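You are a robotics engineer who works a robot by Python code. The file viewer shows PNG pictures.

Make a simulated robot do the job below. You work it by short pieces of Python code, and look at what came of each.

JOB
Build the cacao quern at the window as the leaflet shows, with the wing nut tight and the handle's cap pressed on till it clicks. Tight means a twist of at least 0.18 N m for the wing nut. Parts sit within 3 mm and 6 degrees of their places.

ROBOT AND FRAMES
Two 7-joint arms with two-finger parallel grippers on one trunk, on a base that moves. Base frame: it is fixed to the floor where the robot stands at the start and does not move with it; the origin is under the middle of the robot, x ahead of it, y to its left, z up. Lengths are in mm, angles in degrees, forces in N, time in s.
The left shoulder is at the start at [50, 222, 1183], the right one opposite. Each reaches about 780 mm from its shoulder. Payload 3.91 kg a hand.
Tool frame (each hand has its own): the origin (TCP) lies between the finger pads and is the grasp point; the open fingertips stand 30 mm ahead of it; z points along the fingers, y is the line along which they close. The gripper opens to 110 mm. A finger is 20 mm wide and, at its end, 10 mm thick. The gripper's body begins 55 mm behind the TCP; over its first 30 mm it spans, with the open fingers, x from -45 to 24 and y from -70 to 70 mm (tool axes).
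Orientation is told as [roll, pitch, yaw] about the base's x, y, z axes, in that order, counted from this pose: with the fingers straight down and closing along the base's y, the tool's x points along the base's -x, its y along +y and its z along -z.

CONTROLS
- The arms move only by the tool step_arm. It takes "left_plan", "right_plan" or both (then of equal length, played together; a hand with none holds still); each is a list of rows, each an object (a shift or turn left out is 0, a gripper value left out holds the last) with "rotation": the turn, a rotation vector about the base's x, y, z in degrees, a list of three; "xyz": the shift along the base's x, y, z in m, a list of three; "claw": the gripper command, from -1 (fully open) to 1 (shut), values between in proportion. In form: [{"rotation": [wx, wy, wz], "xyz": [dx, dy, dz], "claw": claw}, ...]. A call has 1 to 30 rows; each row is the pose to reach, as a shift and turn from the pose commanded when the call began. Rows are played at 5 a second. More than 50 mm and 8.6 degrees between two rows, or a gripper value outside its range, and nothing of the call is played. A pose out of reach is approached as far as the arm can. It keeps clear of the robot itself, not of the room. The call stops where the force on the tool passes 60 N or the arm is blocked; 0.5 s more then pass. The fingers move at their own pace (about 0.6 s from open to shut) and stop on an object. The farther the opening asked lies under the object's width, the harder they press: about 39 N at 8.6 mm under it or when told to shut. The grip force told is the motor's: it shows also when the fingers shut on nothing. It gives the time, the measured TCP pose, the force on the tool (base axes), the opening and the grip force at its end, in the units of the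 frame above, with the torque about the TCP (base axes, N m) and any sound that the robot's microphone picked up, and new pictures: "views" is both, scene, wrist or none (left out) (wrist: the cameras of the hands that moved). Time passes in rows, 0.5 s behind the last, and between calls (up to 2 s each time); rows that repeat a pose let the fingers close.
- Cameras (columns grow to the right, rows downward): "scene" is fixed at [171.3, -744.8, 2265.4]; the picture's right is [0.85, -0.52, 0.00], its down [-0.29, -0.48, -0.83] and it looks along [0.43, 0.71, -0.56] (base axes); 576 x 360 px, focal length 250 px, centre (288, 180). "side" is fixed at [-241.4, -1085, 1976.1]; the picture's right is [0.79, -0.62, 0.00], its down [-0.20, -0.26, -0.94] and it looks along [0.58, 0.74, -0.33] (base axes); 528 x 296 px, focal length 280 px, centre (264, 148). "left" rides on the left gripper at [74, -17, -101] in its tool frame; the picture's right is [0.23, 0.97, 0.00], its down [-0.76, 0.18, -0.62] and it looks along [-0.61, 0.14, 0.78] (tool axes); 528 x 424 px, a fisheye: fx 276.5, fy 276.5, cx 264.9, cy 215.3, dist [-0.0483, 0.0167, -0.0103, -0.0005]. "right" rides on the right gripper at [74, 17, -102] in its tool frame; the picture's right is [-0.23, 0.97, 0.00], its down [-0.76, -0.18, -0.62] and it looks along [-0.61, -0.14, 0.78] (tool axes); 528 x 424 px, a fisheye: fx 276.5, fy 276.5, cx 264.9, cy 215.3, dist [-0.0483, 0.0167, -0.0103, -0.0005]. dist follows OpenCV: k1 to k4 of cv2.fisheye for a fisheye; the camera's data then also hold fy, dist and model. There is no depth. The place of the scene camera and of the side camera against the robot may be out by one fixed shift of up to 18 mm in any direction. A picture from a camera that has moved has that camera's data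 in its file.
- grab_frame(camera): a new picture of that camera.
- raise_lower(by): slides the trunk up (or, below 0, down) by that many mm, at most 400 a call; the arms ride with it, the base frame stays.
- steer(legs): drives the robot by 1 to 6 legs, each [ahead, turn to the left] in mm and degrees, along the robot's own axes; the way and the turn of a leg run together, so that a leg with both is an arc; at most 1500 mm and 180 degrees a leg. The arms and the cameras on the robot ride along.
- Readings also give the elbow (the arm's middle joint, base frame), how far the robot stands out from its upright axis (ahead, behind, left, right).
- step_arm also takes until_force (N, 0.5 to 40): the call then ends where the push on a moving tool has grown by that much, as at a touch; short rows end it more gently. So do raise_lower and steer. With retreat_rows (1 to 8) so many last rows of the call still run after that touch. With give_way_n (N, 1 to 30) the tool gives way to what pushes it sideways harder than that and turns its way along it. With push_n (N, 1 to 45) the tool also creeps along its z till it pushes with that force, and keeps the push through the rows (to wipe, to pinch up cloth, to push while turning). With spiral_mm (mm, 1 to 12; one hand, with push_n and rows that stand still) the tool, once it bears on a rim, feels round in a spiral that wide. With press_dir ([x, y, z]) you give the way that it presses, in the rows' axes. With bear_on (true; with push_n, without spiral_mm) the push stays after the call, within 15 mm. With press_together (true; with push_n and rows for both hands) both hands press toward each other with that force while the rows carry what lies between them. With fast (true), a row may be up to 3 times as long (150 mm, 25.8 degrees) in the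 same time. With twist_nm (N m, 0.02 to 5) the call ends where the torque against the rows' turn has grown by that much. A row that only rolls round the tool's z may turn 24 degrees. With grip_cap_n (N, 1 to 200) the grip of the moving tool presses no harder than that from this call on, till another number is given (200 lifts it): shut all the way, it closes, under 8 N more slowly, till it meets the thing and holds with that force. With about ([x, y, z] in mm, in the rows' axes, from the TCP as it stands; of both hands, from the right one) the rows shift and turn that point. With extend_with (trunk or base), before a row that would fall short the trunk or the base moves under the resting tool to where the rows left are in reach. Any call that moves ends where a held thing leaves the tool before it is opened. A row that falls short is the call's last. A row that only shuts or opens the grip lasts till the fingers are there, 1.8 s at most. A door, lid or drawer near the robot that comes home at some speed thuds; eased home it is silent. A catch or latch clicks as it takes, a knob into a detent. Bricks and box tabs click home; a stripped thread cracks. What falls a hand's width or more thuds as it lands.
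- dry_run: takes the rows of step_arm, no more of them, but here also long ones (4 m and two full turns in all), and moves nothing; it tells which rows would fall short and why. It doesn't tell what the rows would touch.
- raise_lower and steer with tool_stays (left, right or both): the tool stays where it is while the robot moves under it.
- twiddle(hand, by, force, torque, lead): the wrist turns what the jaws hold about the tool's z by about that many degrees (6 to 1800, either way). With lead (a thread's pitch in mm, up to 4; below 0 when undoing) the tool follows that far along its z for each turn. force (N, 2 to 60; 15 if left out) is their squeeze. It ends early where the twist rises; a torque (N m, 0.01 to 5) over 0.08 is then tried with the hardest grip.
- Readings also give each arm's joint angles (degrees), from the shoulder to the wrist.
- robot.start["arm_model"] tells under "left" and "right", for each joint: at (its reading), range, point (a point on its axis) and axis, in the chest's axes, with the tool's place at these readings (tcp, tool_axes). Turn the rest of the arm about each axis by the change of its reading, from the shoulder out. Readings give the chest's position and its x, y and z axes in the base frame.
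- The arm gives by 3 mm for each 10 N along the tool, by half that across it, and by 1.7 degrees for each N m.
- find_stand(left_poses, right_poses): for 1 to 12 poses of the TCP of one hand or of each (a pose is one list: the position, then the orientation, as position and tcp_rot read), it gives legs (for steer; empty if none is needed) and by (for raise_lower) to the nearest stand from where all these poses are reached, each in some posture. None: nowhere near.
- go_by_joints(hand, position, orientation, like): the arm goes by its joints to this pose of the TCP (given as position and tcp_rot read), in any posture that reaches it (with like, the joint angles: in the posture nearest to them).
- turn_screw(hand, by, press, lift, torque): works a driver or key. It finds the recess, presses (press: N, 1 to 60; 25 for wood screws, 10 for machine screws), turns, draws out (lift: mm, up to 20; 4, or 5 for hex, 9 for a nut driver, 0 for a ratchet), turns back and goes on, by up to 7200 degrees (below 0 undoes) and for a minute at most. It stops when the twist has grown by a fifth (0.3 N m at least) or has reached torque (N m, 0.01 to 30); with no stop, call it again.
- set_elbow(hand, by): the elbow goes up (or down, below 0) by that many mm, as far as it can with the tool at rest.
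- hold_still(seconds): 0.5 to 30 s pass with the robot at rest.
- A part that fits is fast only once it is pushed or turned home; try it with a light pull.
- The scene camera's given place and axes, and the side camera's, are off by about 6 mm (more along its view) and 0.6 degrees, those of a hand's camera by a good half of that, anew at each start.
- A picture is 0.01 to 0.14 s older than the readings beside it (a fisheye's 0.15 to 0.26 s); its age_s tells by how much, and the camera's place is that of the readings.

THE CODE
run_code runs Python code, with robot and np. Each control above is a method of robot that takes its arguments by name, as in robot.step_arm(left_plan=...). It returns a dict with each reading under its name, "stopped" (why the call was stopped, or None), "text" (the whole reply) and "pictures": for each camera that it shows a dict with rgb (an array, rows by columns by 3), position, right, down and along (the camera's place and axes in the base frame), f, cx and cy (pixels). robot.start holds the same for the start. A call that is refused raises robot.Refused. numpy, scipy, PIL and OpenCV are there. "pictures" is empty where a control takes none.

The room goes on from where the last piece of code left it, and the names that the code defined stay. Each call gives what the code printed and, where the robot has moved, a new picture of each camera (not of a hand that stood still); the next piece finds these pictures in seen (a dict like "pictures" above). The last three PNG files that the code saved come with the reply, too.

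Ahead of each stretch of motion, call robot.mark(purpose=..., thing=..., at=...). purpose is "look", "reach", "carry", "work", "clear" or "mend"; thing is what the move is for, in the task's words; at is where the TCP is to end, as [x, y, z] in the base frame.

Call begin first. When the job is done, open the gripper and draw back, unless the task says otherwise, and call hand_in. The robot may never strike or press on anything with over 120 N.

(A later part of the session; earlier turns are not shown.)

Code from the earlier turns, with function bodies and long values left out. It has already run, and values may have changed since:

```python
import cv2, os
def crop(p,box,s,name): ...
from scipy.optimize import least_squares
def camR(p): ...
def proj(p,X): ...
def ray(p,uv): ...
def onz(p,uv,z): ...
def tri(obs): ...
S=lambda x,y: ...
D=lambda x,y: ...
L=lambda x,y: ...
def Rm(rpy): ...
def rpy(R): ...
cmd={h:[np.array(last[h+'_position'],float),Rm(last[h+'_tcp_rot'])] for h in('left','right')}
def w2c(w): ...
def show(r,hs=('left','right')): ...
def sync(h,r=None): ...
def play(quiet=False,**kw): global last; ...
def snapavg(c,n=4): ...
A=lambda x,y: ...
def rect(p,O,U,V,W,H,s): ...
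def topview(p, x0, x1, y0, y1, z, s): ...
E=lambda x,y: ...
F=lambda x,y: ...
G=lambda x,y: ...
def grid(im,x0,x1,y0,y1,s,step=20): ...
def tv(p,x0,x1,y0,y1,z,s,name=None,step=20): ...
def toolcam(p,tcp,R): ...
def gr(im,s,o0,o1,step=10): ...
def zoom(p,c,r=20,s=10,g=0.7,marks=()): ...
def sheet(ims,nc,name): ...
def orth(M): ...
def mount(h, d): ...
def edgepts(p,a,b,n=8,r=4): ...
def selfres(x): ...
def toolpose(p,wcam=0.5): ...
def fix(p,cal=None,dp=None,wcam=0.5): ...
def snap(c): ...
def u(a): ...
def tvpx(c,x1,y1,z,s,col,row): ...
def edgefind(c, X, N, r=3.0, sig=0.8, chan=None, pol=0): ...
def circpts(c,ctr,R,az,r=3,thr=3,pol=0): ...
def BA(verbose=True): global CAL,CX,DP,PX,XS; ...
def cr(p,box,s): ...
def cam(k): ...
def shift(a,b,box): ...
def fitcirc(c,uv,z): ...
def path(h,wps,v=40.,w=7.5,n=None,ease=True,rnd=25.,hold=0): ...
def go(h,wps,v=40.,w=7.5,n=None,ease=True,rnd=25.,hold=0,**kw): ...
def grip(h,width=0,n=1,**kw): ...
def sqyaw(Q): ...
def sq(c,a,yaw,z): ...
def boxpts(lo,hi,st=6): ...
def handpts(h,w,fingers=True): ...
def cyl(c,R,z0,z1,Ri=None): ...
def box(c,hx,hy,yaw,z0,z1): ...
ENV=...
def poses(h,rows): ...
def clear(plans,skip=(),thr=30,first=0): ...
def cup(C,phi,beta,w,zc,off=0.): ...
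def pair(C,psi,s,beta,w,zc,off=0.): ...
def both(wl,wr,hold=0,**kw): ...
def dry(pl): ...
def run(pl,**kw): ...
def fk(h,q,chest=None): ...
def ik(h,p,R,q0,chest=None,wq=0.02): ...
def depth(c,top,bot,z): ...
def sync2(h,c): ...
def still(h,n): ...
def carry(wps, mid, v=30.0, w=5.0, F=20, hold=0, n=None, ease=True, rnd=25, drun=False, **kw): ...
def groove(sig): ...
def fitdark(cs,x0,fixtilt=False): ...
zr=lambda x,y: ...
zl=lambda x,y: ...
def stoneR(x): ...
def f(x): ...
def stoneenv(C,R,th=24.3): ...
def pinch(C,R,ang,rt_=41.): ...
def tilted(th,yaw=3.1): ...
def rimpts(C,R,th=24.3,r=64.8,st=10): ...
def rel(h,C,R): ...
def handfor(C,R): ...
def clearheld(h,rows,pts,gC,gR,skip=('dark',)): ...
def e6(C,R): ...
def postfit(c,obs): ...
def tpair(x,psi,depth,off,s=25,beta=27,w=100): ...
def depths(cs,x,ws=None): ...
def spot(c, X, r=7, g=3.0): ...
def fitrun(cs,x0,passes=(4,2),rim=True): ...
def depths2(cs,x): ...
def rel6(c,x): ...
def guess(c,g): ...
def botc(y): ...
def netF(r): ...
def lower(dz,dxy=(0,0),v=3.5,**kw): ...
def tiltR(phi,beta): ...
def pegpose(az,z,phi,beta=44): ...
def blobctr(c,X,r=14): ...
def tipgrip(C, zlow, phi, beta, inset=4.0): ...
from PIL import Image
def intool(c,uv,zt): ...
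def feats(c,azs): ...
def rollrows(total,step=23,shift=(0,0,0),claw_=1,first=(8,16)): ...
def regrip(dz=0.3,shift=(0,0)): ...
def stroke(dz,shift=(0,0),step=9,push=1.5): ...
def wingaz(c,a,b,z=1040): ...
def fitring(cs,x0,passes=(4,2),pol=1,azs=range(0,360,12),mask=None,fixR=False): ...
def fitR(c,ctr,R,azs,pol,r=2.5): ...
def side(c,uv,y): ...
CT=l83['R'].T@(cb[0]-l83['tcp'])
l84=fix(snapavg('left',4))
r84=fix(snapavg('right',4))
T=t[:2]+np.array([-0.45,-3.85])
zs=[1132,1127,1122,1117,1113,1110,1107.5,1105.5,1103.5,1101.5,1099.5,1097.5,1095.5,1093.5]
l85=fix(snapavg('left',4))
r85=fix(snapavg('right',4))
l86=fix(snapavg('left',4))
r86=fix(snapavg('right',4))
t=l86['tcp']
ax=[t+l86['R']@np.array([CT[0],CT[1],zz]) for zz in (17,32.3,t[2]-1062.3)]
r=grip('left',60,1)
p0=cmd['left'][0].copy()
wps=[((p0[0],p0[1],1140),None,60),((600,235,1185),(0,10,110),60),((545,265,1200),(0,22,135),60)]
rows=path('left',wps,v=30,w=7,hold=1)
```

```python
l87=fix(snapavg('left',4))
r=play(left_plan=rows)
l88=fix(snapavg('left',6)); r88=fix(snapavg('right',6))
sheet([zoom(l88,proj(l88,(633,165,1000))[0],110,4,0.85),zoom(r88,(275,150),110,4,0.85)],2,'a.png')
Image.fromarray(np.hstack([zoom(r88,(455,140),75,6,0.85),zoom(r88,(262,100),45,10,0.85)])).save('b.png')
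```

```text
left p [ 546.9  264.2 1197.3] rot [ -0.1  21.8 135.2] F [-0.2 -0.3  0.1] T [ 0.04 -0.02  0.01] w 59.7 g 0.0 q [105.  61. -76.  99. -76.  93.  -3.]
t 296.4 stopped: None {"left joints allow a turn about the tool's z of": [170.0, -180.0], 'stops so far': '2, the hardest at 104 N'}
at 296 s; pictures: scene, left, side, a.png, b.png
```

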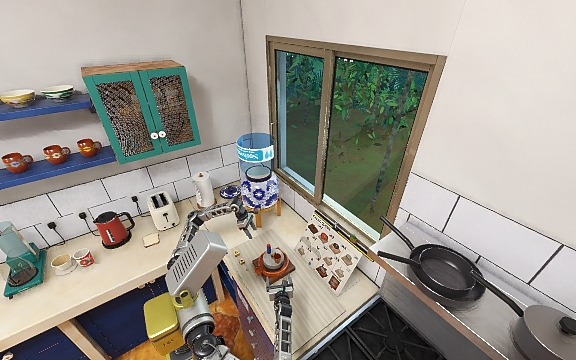

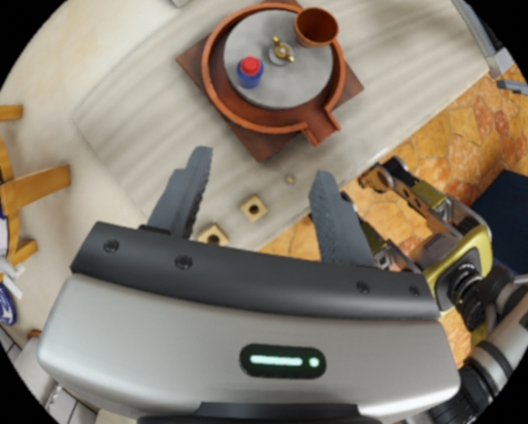

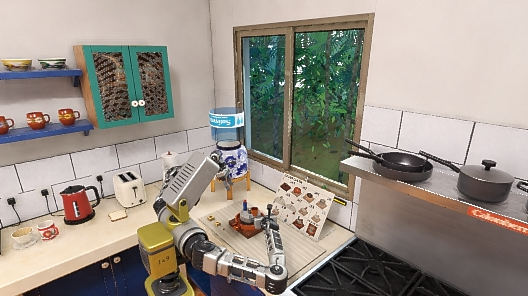

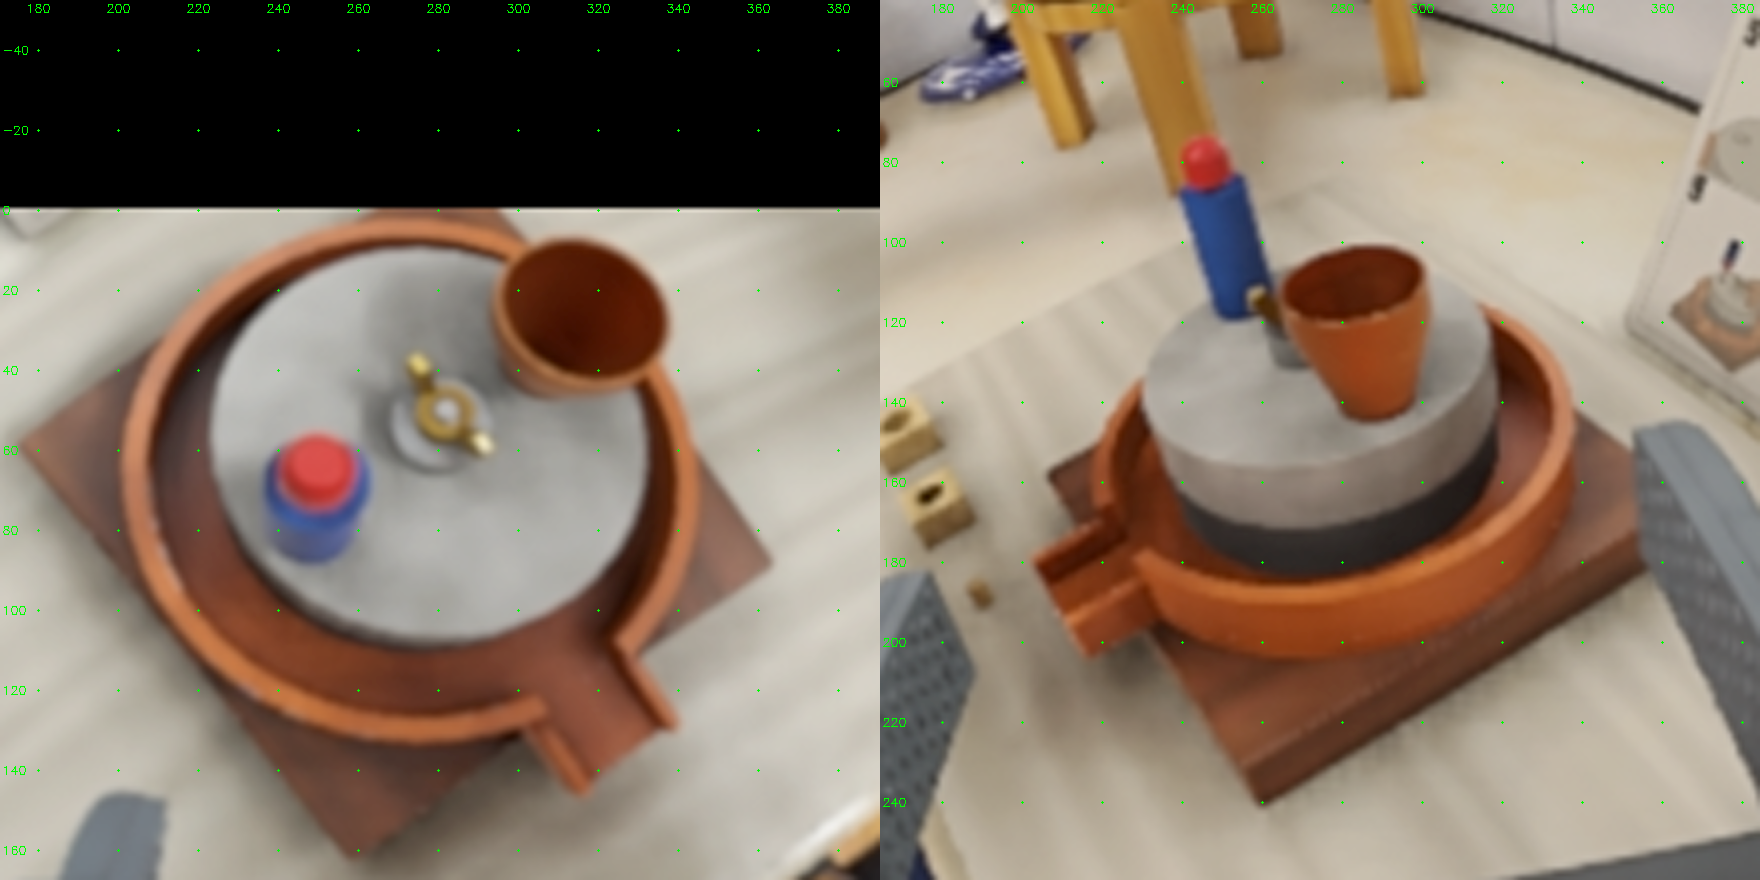

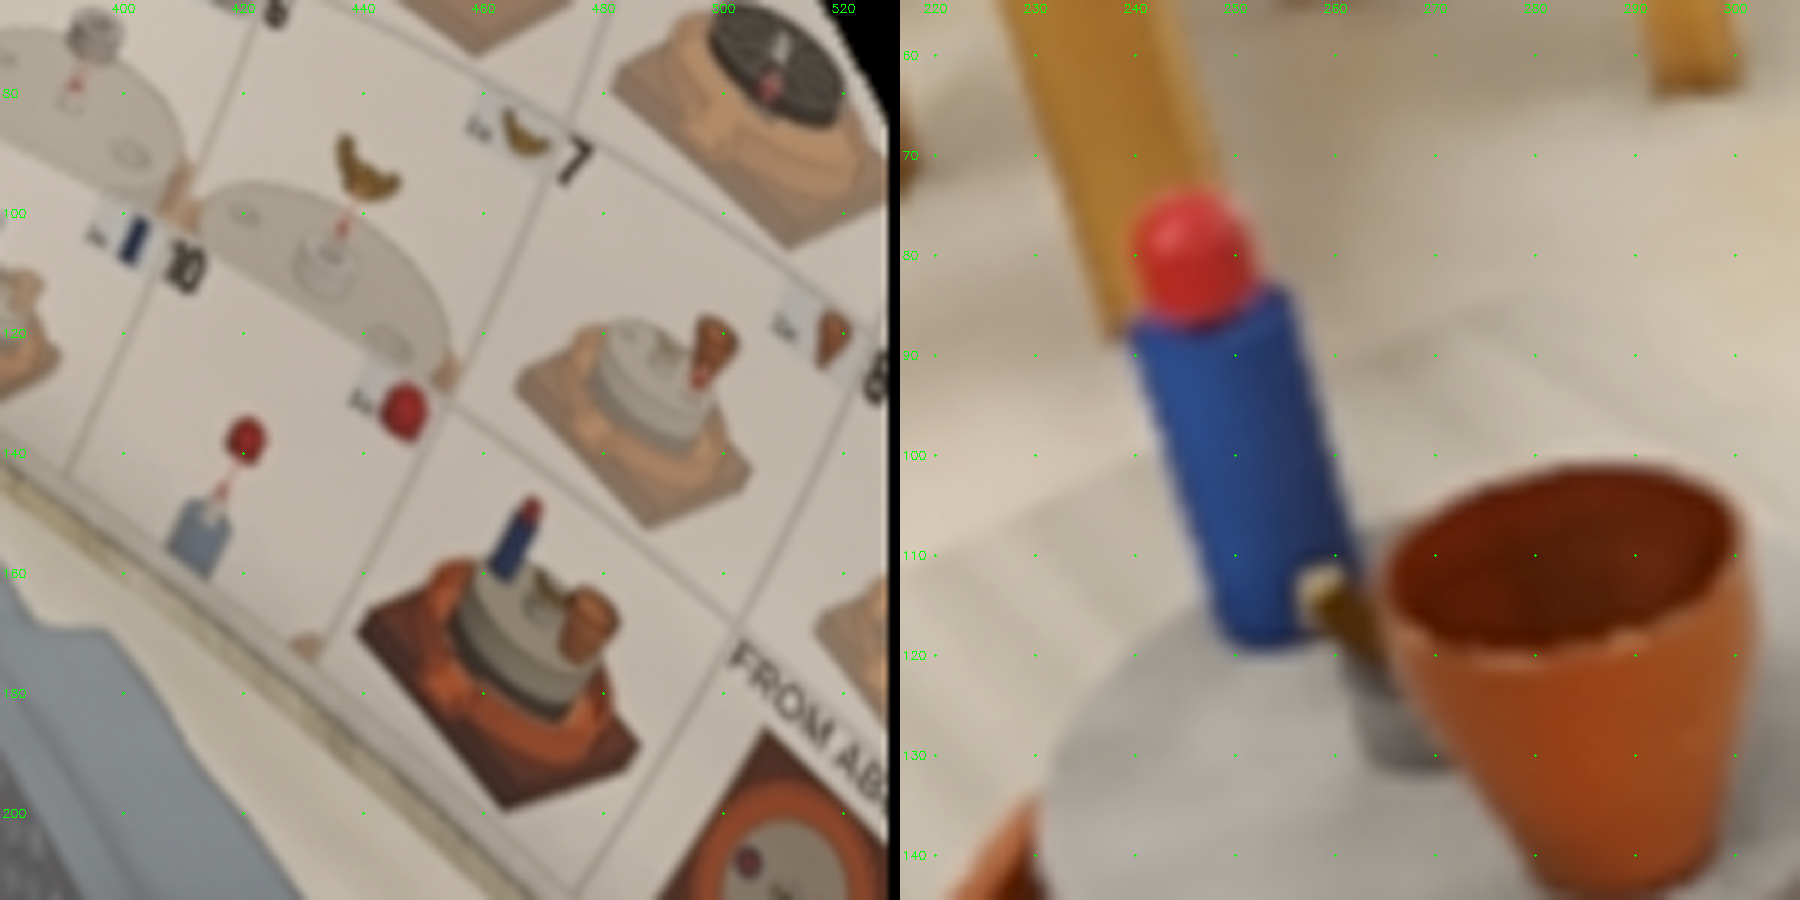

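```python
sheet([zoom(r85,(246,82),14,22,0.9),zoom(r86,(246,82),14,22,0.9),zoom(r88,(246,82),14,22,0.9),cv2.resize(zoom(l86,(262,168),36,9,0.9),(616,616)),cv2.resize(zoom(l87,(262,168),36,9,0.9),(616,616)),zoom(l88,(250,70),22,14,0.9)],3,'a.png')
print('runner',fitring([l88,r88],(634,165.5,1005.7,64.7),passes=(3,1.5),pol=0,azs=range(130,250,6)))
print('tray',fitring([l88],(633.5,165.5,971,94.5),passes=(3,1.5),pol=0,azs=list(range(0,165,8))+list(range(205,250,8))))
print('hopper rim',fitring([l88,r88],(638,123.5,1054,23),passes=(4,2),pol=1))
```

```text
runner (array([ 635.33,  166.5 , 1004.36,   64.99]), 0.18, [20, 18])
tray (array([635.28, 167.31, 971.  ,  95.22]), 0.12, [27])
hopper rim (array([ 639.48,  124.03, 1054.21,   21.95]), 0.38, [30, 30])
at 296 s; pictures: a.png
```

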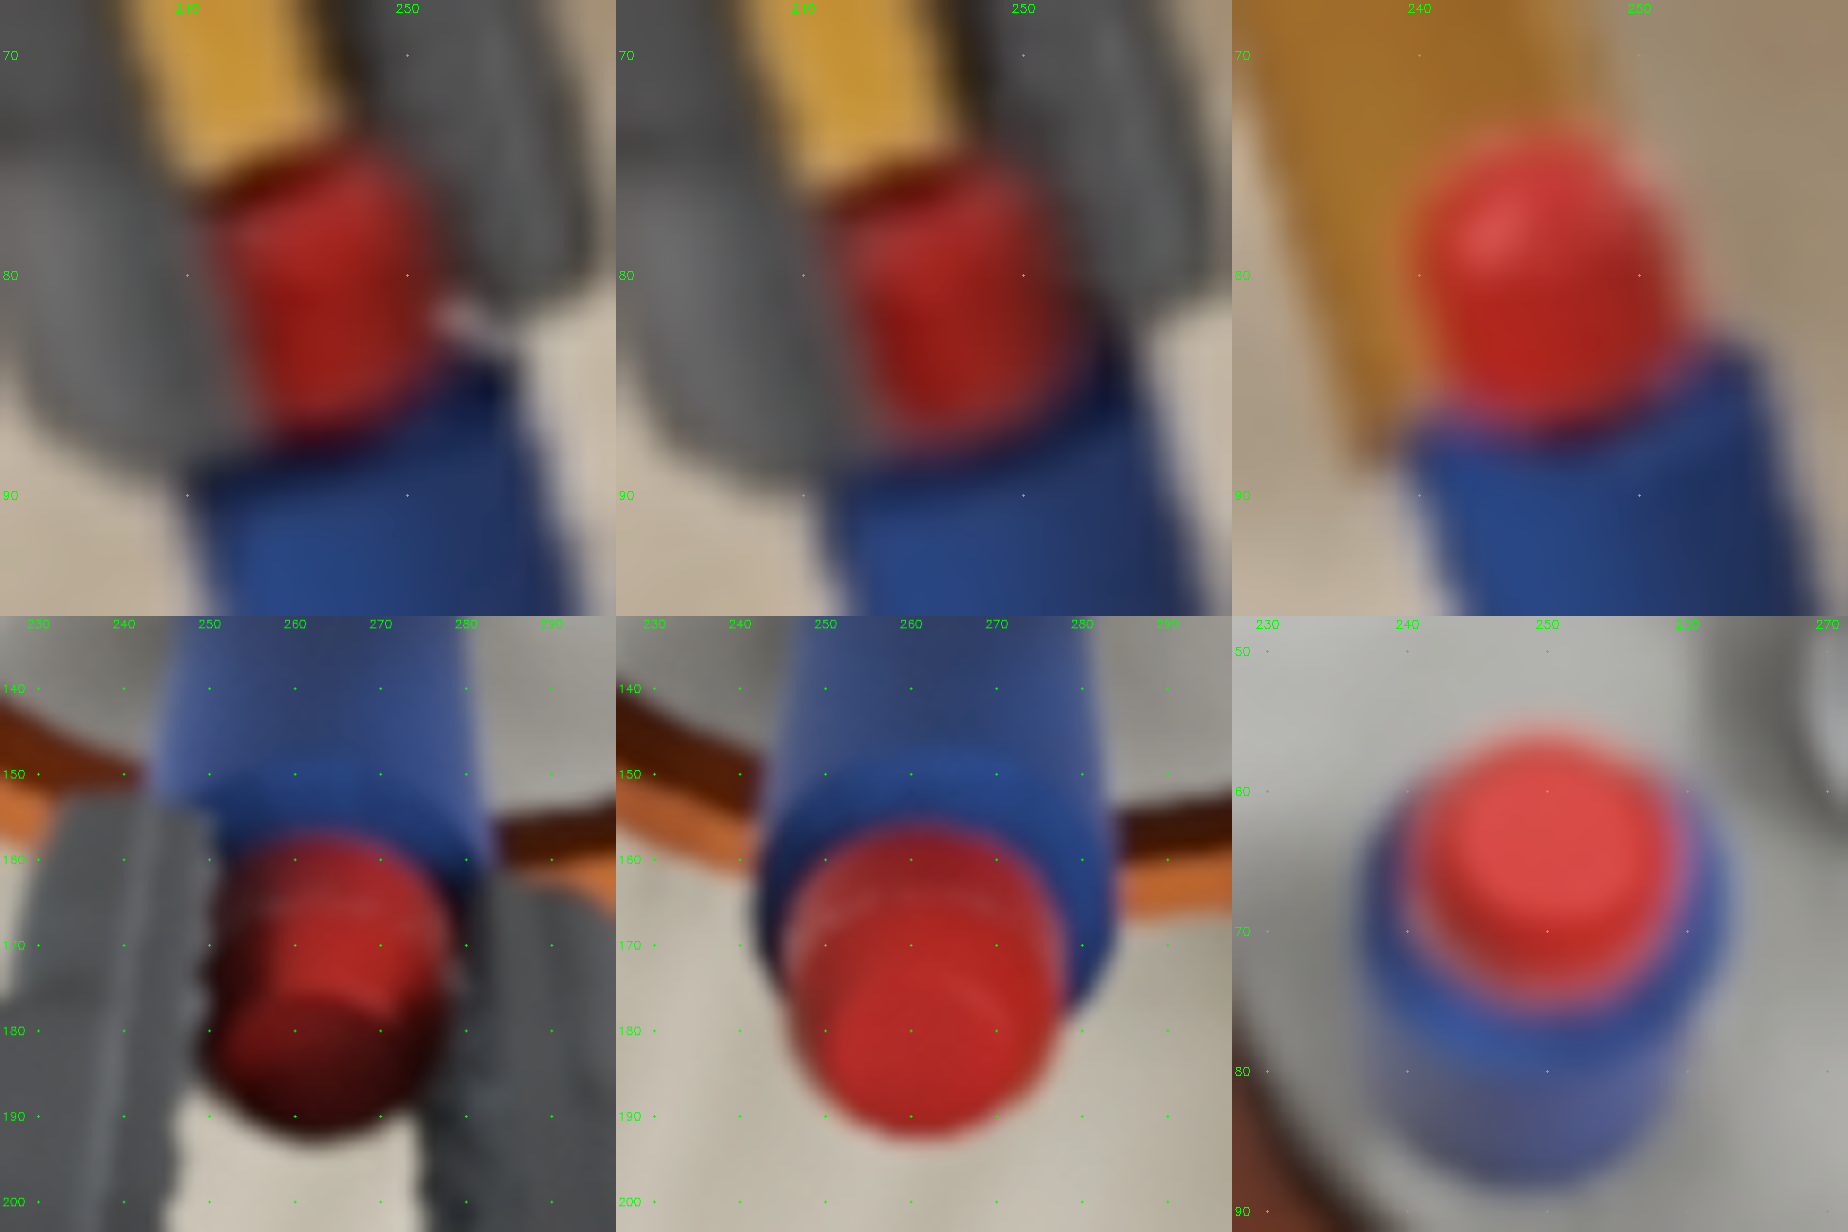

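```python
def lin(p): return (p['rgb'].astype(np.float32)/255)**2.2
def reg(a,b,box):
    x0,x1,y0,y1=box
    A=lin(a)[y0:y1,x0:x1].mean(2)**0.5; B=lin(b)[y0:y1,x0:x1].mean(2)**0.5
    w=np.eye(2,3,dtype=np.float32)
    cc,w=cv2.findTransformECC(A,B,w,cv2.MOTION_TRANSLATION,(3,200,1e-6),None,1); return w[:,2].round(2),round(cc,3)
for nm,c in (('r84',r84),('r86',r86),('r88',r88)):
    print(nm,'quern',reg(r85,c,(225,335,122,205)),'hopper',reg(r85,c,(266,310,95,150)))
def redprof(p):
    L=lin(p); red=L[...,0]-1.0*L[...,2]; blue=L[...,2]-L[...,0]
    return L
for nm,c in (('r85',r85),('r86',r86),('r88',r88)):
    L=lin(c); G=L[70:92,244:247,1].mean(1); print(nm,'G',np.round(G*100).astype(int)); print('   R',np.round(L[70:92,246:249,0].mean(1)*100).astype(int))
print('cap top',tri([(l87,(261.2,183.2)),(l88,(250.2,63.2))]),'handle top',tri([(l87,(263.2,166)),(l88,(249.8,68.5))]))
```

```text
r84 quern (array([-0.04,  0.2 ], dtype=float32), 0.998) hopper (array([0.04, 0.19], dtype=float32), 0.994)
r86 quern (array([ 0.42, -0.1 ], dtype=float32), 0.99) hopper (array([0.59, 0.06], dtype=float32), 0.997)
r88 quern (array([0.25, 0.08], dtype=float32), 0.995) hopper (array([0.24, 0.19], dtype=float32), 0.972)
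r85 G [15 16 20 19  9  1  0  1  1  1  1  0  0  0  1  1  1  0  0  1  2  3]
   R [ 5  7 12 15 13 15 24 31 33 31 28 25 25 26 26 23 14  4  1  0  1  1]
r86 G [18 19 21 23 18  4  0  1  2  2  1  1  0  0  0  1  1  2  2  1  2  3]
   R [ 8  9 12 16 18 13 16 25 31 31 29 27 26 26 26 24 19 11  3  1  1  1]
r88 G [12 11 11 10  7  4  3  4  4  3  2  1  1  1  1  1  2  2  2  3  4  4]
   R [31 31 33 40 46 49 50 48 44 41 37 35 35 35 35 31 20  6  2  1  1  1]
cap top (array([ 628.89,  213.05, 1079.47]), [array([-1.4,  0.2]), array([0.7, 0.4])]) handle top (array([ 628.17,  213.04, 1059.82]), [array([-1.5,  0.3]), array([0.8, 0.4])])
at 296 s; pictures: none, as the robot has not moved
```

```python
from scipy.ndimage import map_coordinates
def rededge(c,cols,y0,y1,sign):
    L=lin(c); Rr=L[...,0]; out=[]
    for x in cols:
        ys=np.arange(y0,y1,0.05); v=map_coordinates(Rr,[ys,np.full_like(ys,x)],order=3)
        g=np.gradient(v)*sign; k=np.argmax(g); w=np.clip(g-0.3*g[k],0,None)*(np.abs(ys-ys[k])<2)
        out.append((x,(w*ys).sum()/w.sum()))
    return np.array(out)
res={}
for nm,l,rr,cx,sh in (('before',l85,r85,247.5,(0,0)),('pressed',l86,r86,248.2,(0.5,0.0)),('released',l87,r88,246.6,(0.25,0.1))):
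    rim=fitring([l],(634.3,165.5,1005.7,64.7),passes=(3,1.5),pol=0,azs=list(range(110,235,6))+list(range(325,425,6)))[0]
    l2=dict(l); l2['position']=l['position']-np.array([rim[0]-634.3,rim[1]-165.5,0])
    r2=dict(r85); r2['rgb']=rr['rgb']
    pl=rededge(l,np.arange(255,271,1.5),152,164,1); pr=rededge(rr,cx+np.arange(-2.5,3.1,0.5),83,91,-1)-np.array(sh)
    def f(x): return np.concatenate([np.hypot(*(onz(l2,pl,x[2])[:,:2]-x[:2]).T)-8.6,0.35*(np.hypot(*(onz(r2,pr,x[2])[:,:2]-x[:2]).T)-8.6)])
    s=least_squares(f,[628.5,212.5,1064.],loss='soft_l1',f_scale=0.3)
    print(nm,'runner',rim,'cap bottom',s.x.round(2),'rms',np.std(s.fun).round(2))
```

```text
before runner [ 633.15  165.03 1005.7    64.87] cap bottom [ 628.95  211.92 1065.68] rms 0.06
pressed runner [ 634.19  165.58 1005.7    64.44] cap bottom [ 627.94  211.66 1064.8 ] rms 0.71
released runner [ 633.31  165.69 1005.7    64.75] cap bottom [ 629.29  212.07 1065.81] rms 0.07
at 296 s; pictures: none, as the robot has not moved
```

Request:
hand_in()

```text
Handed in.
```

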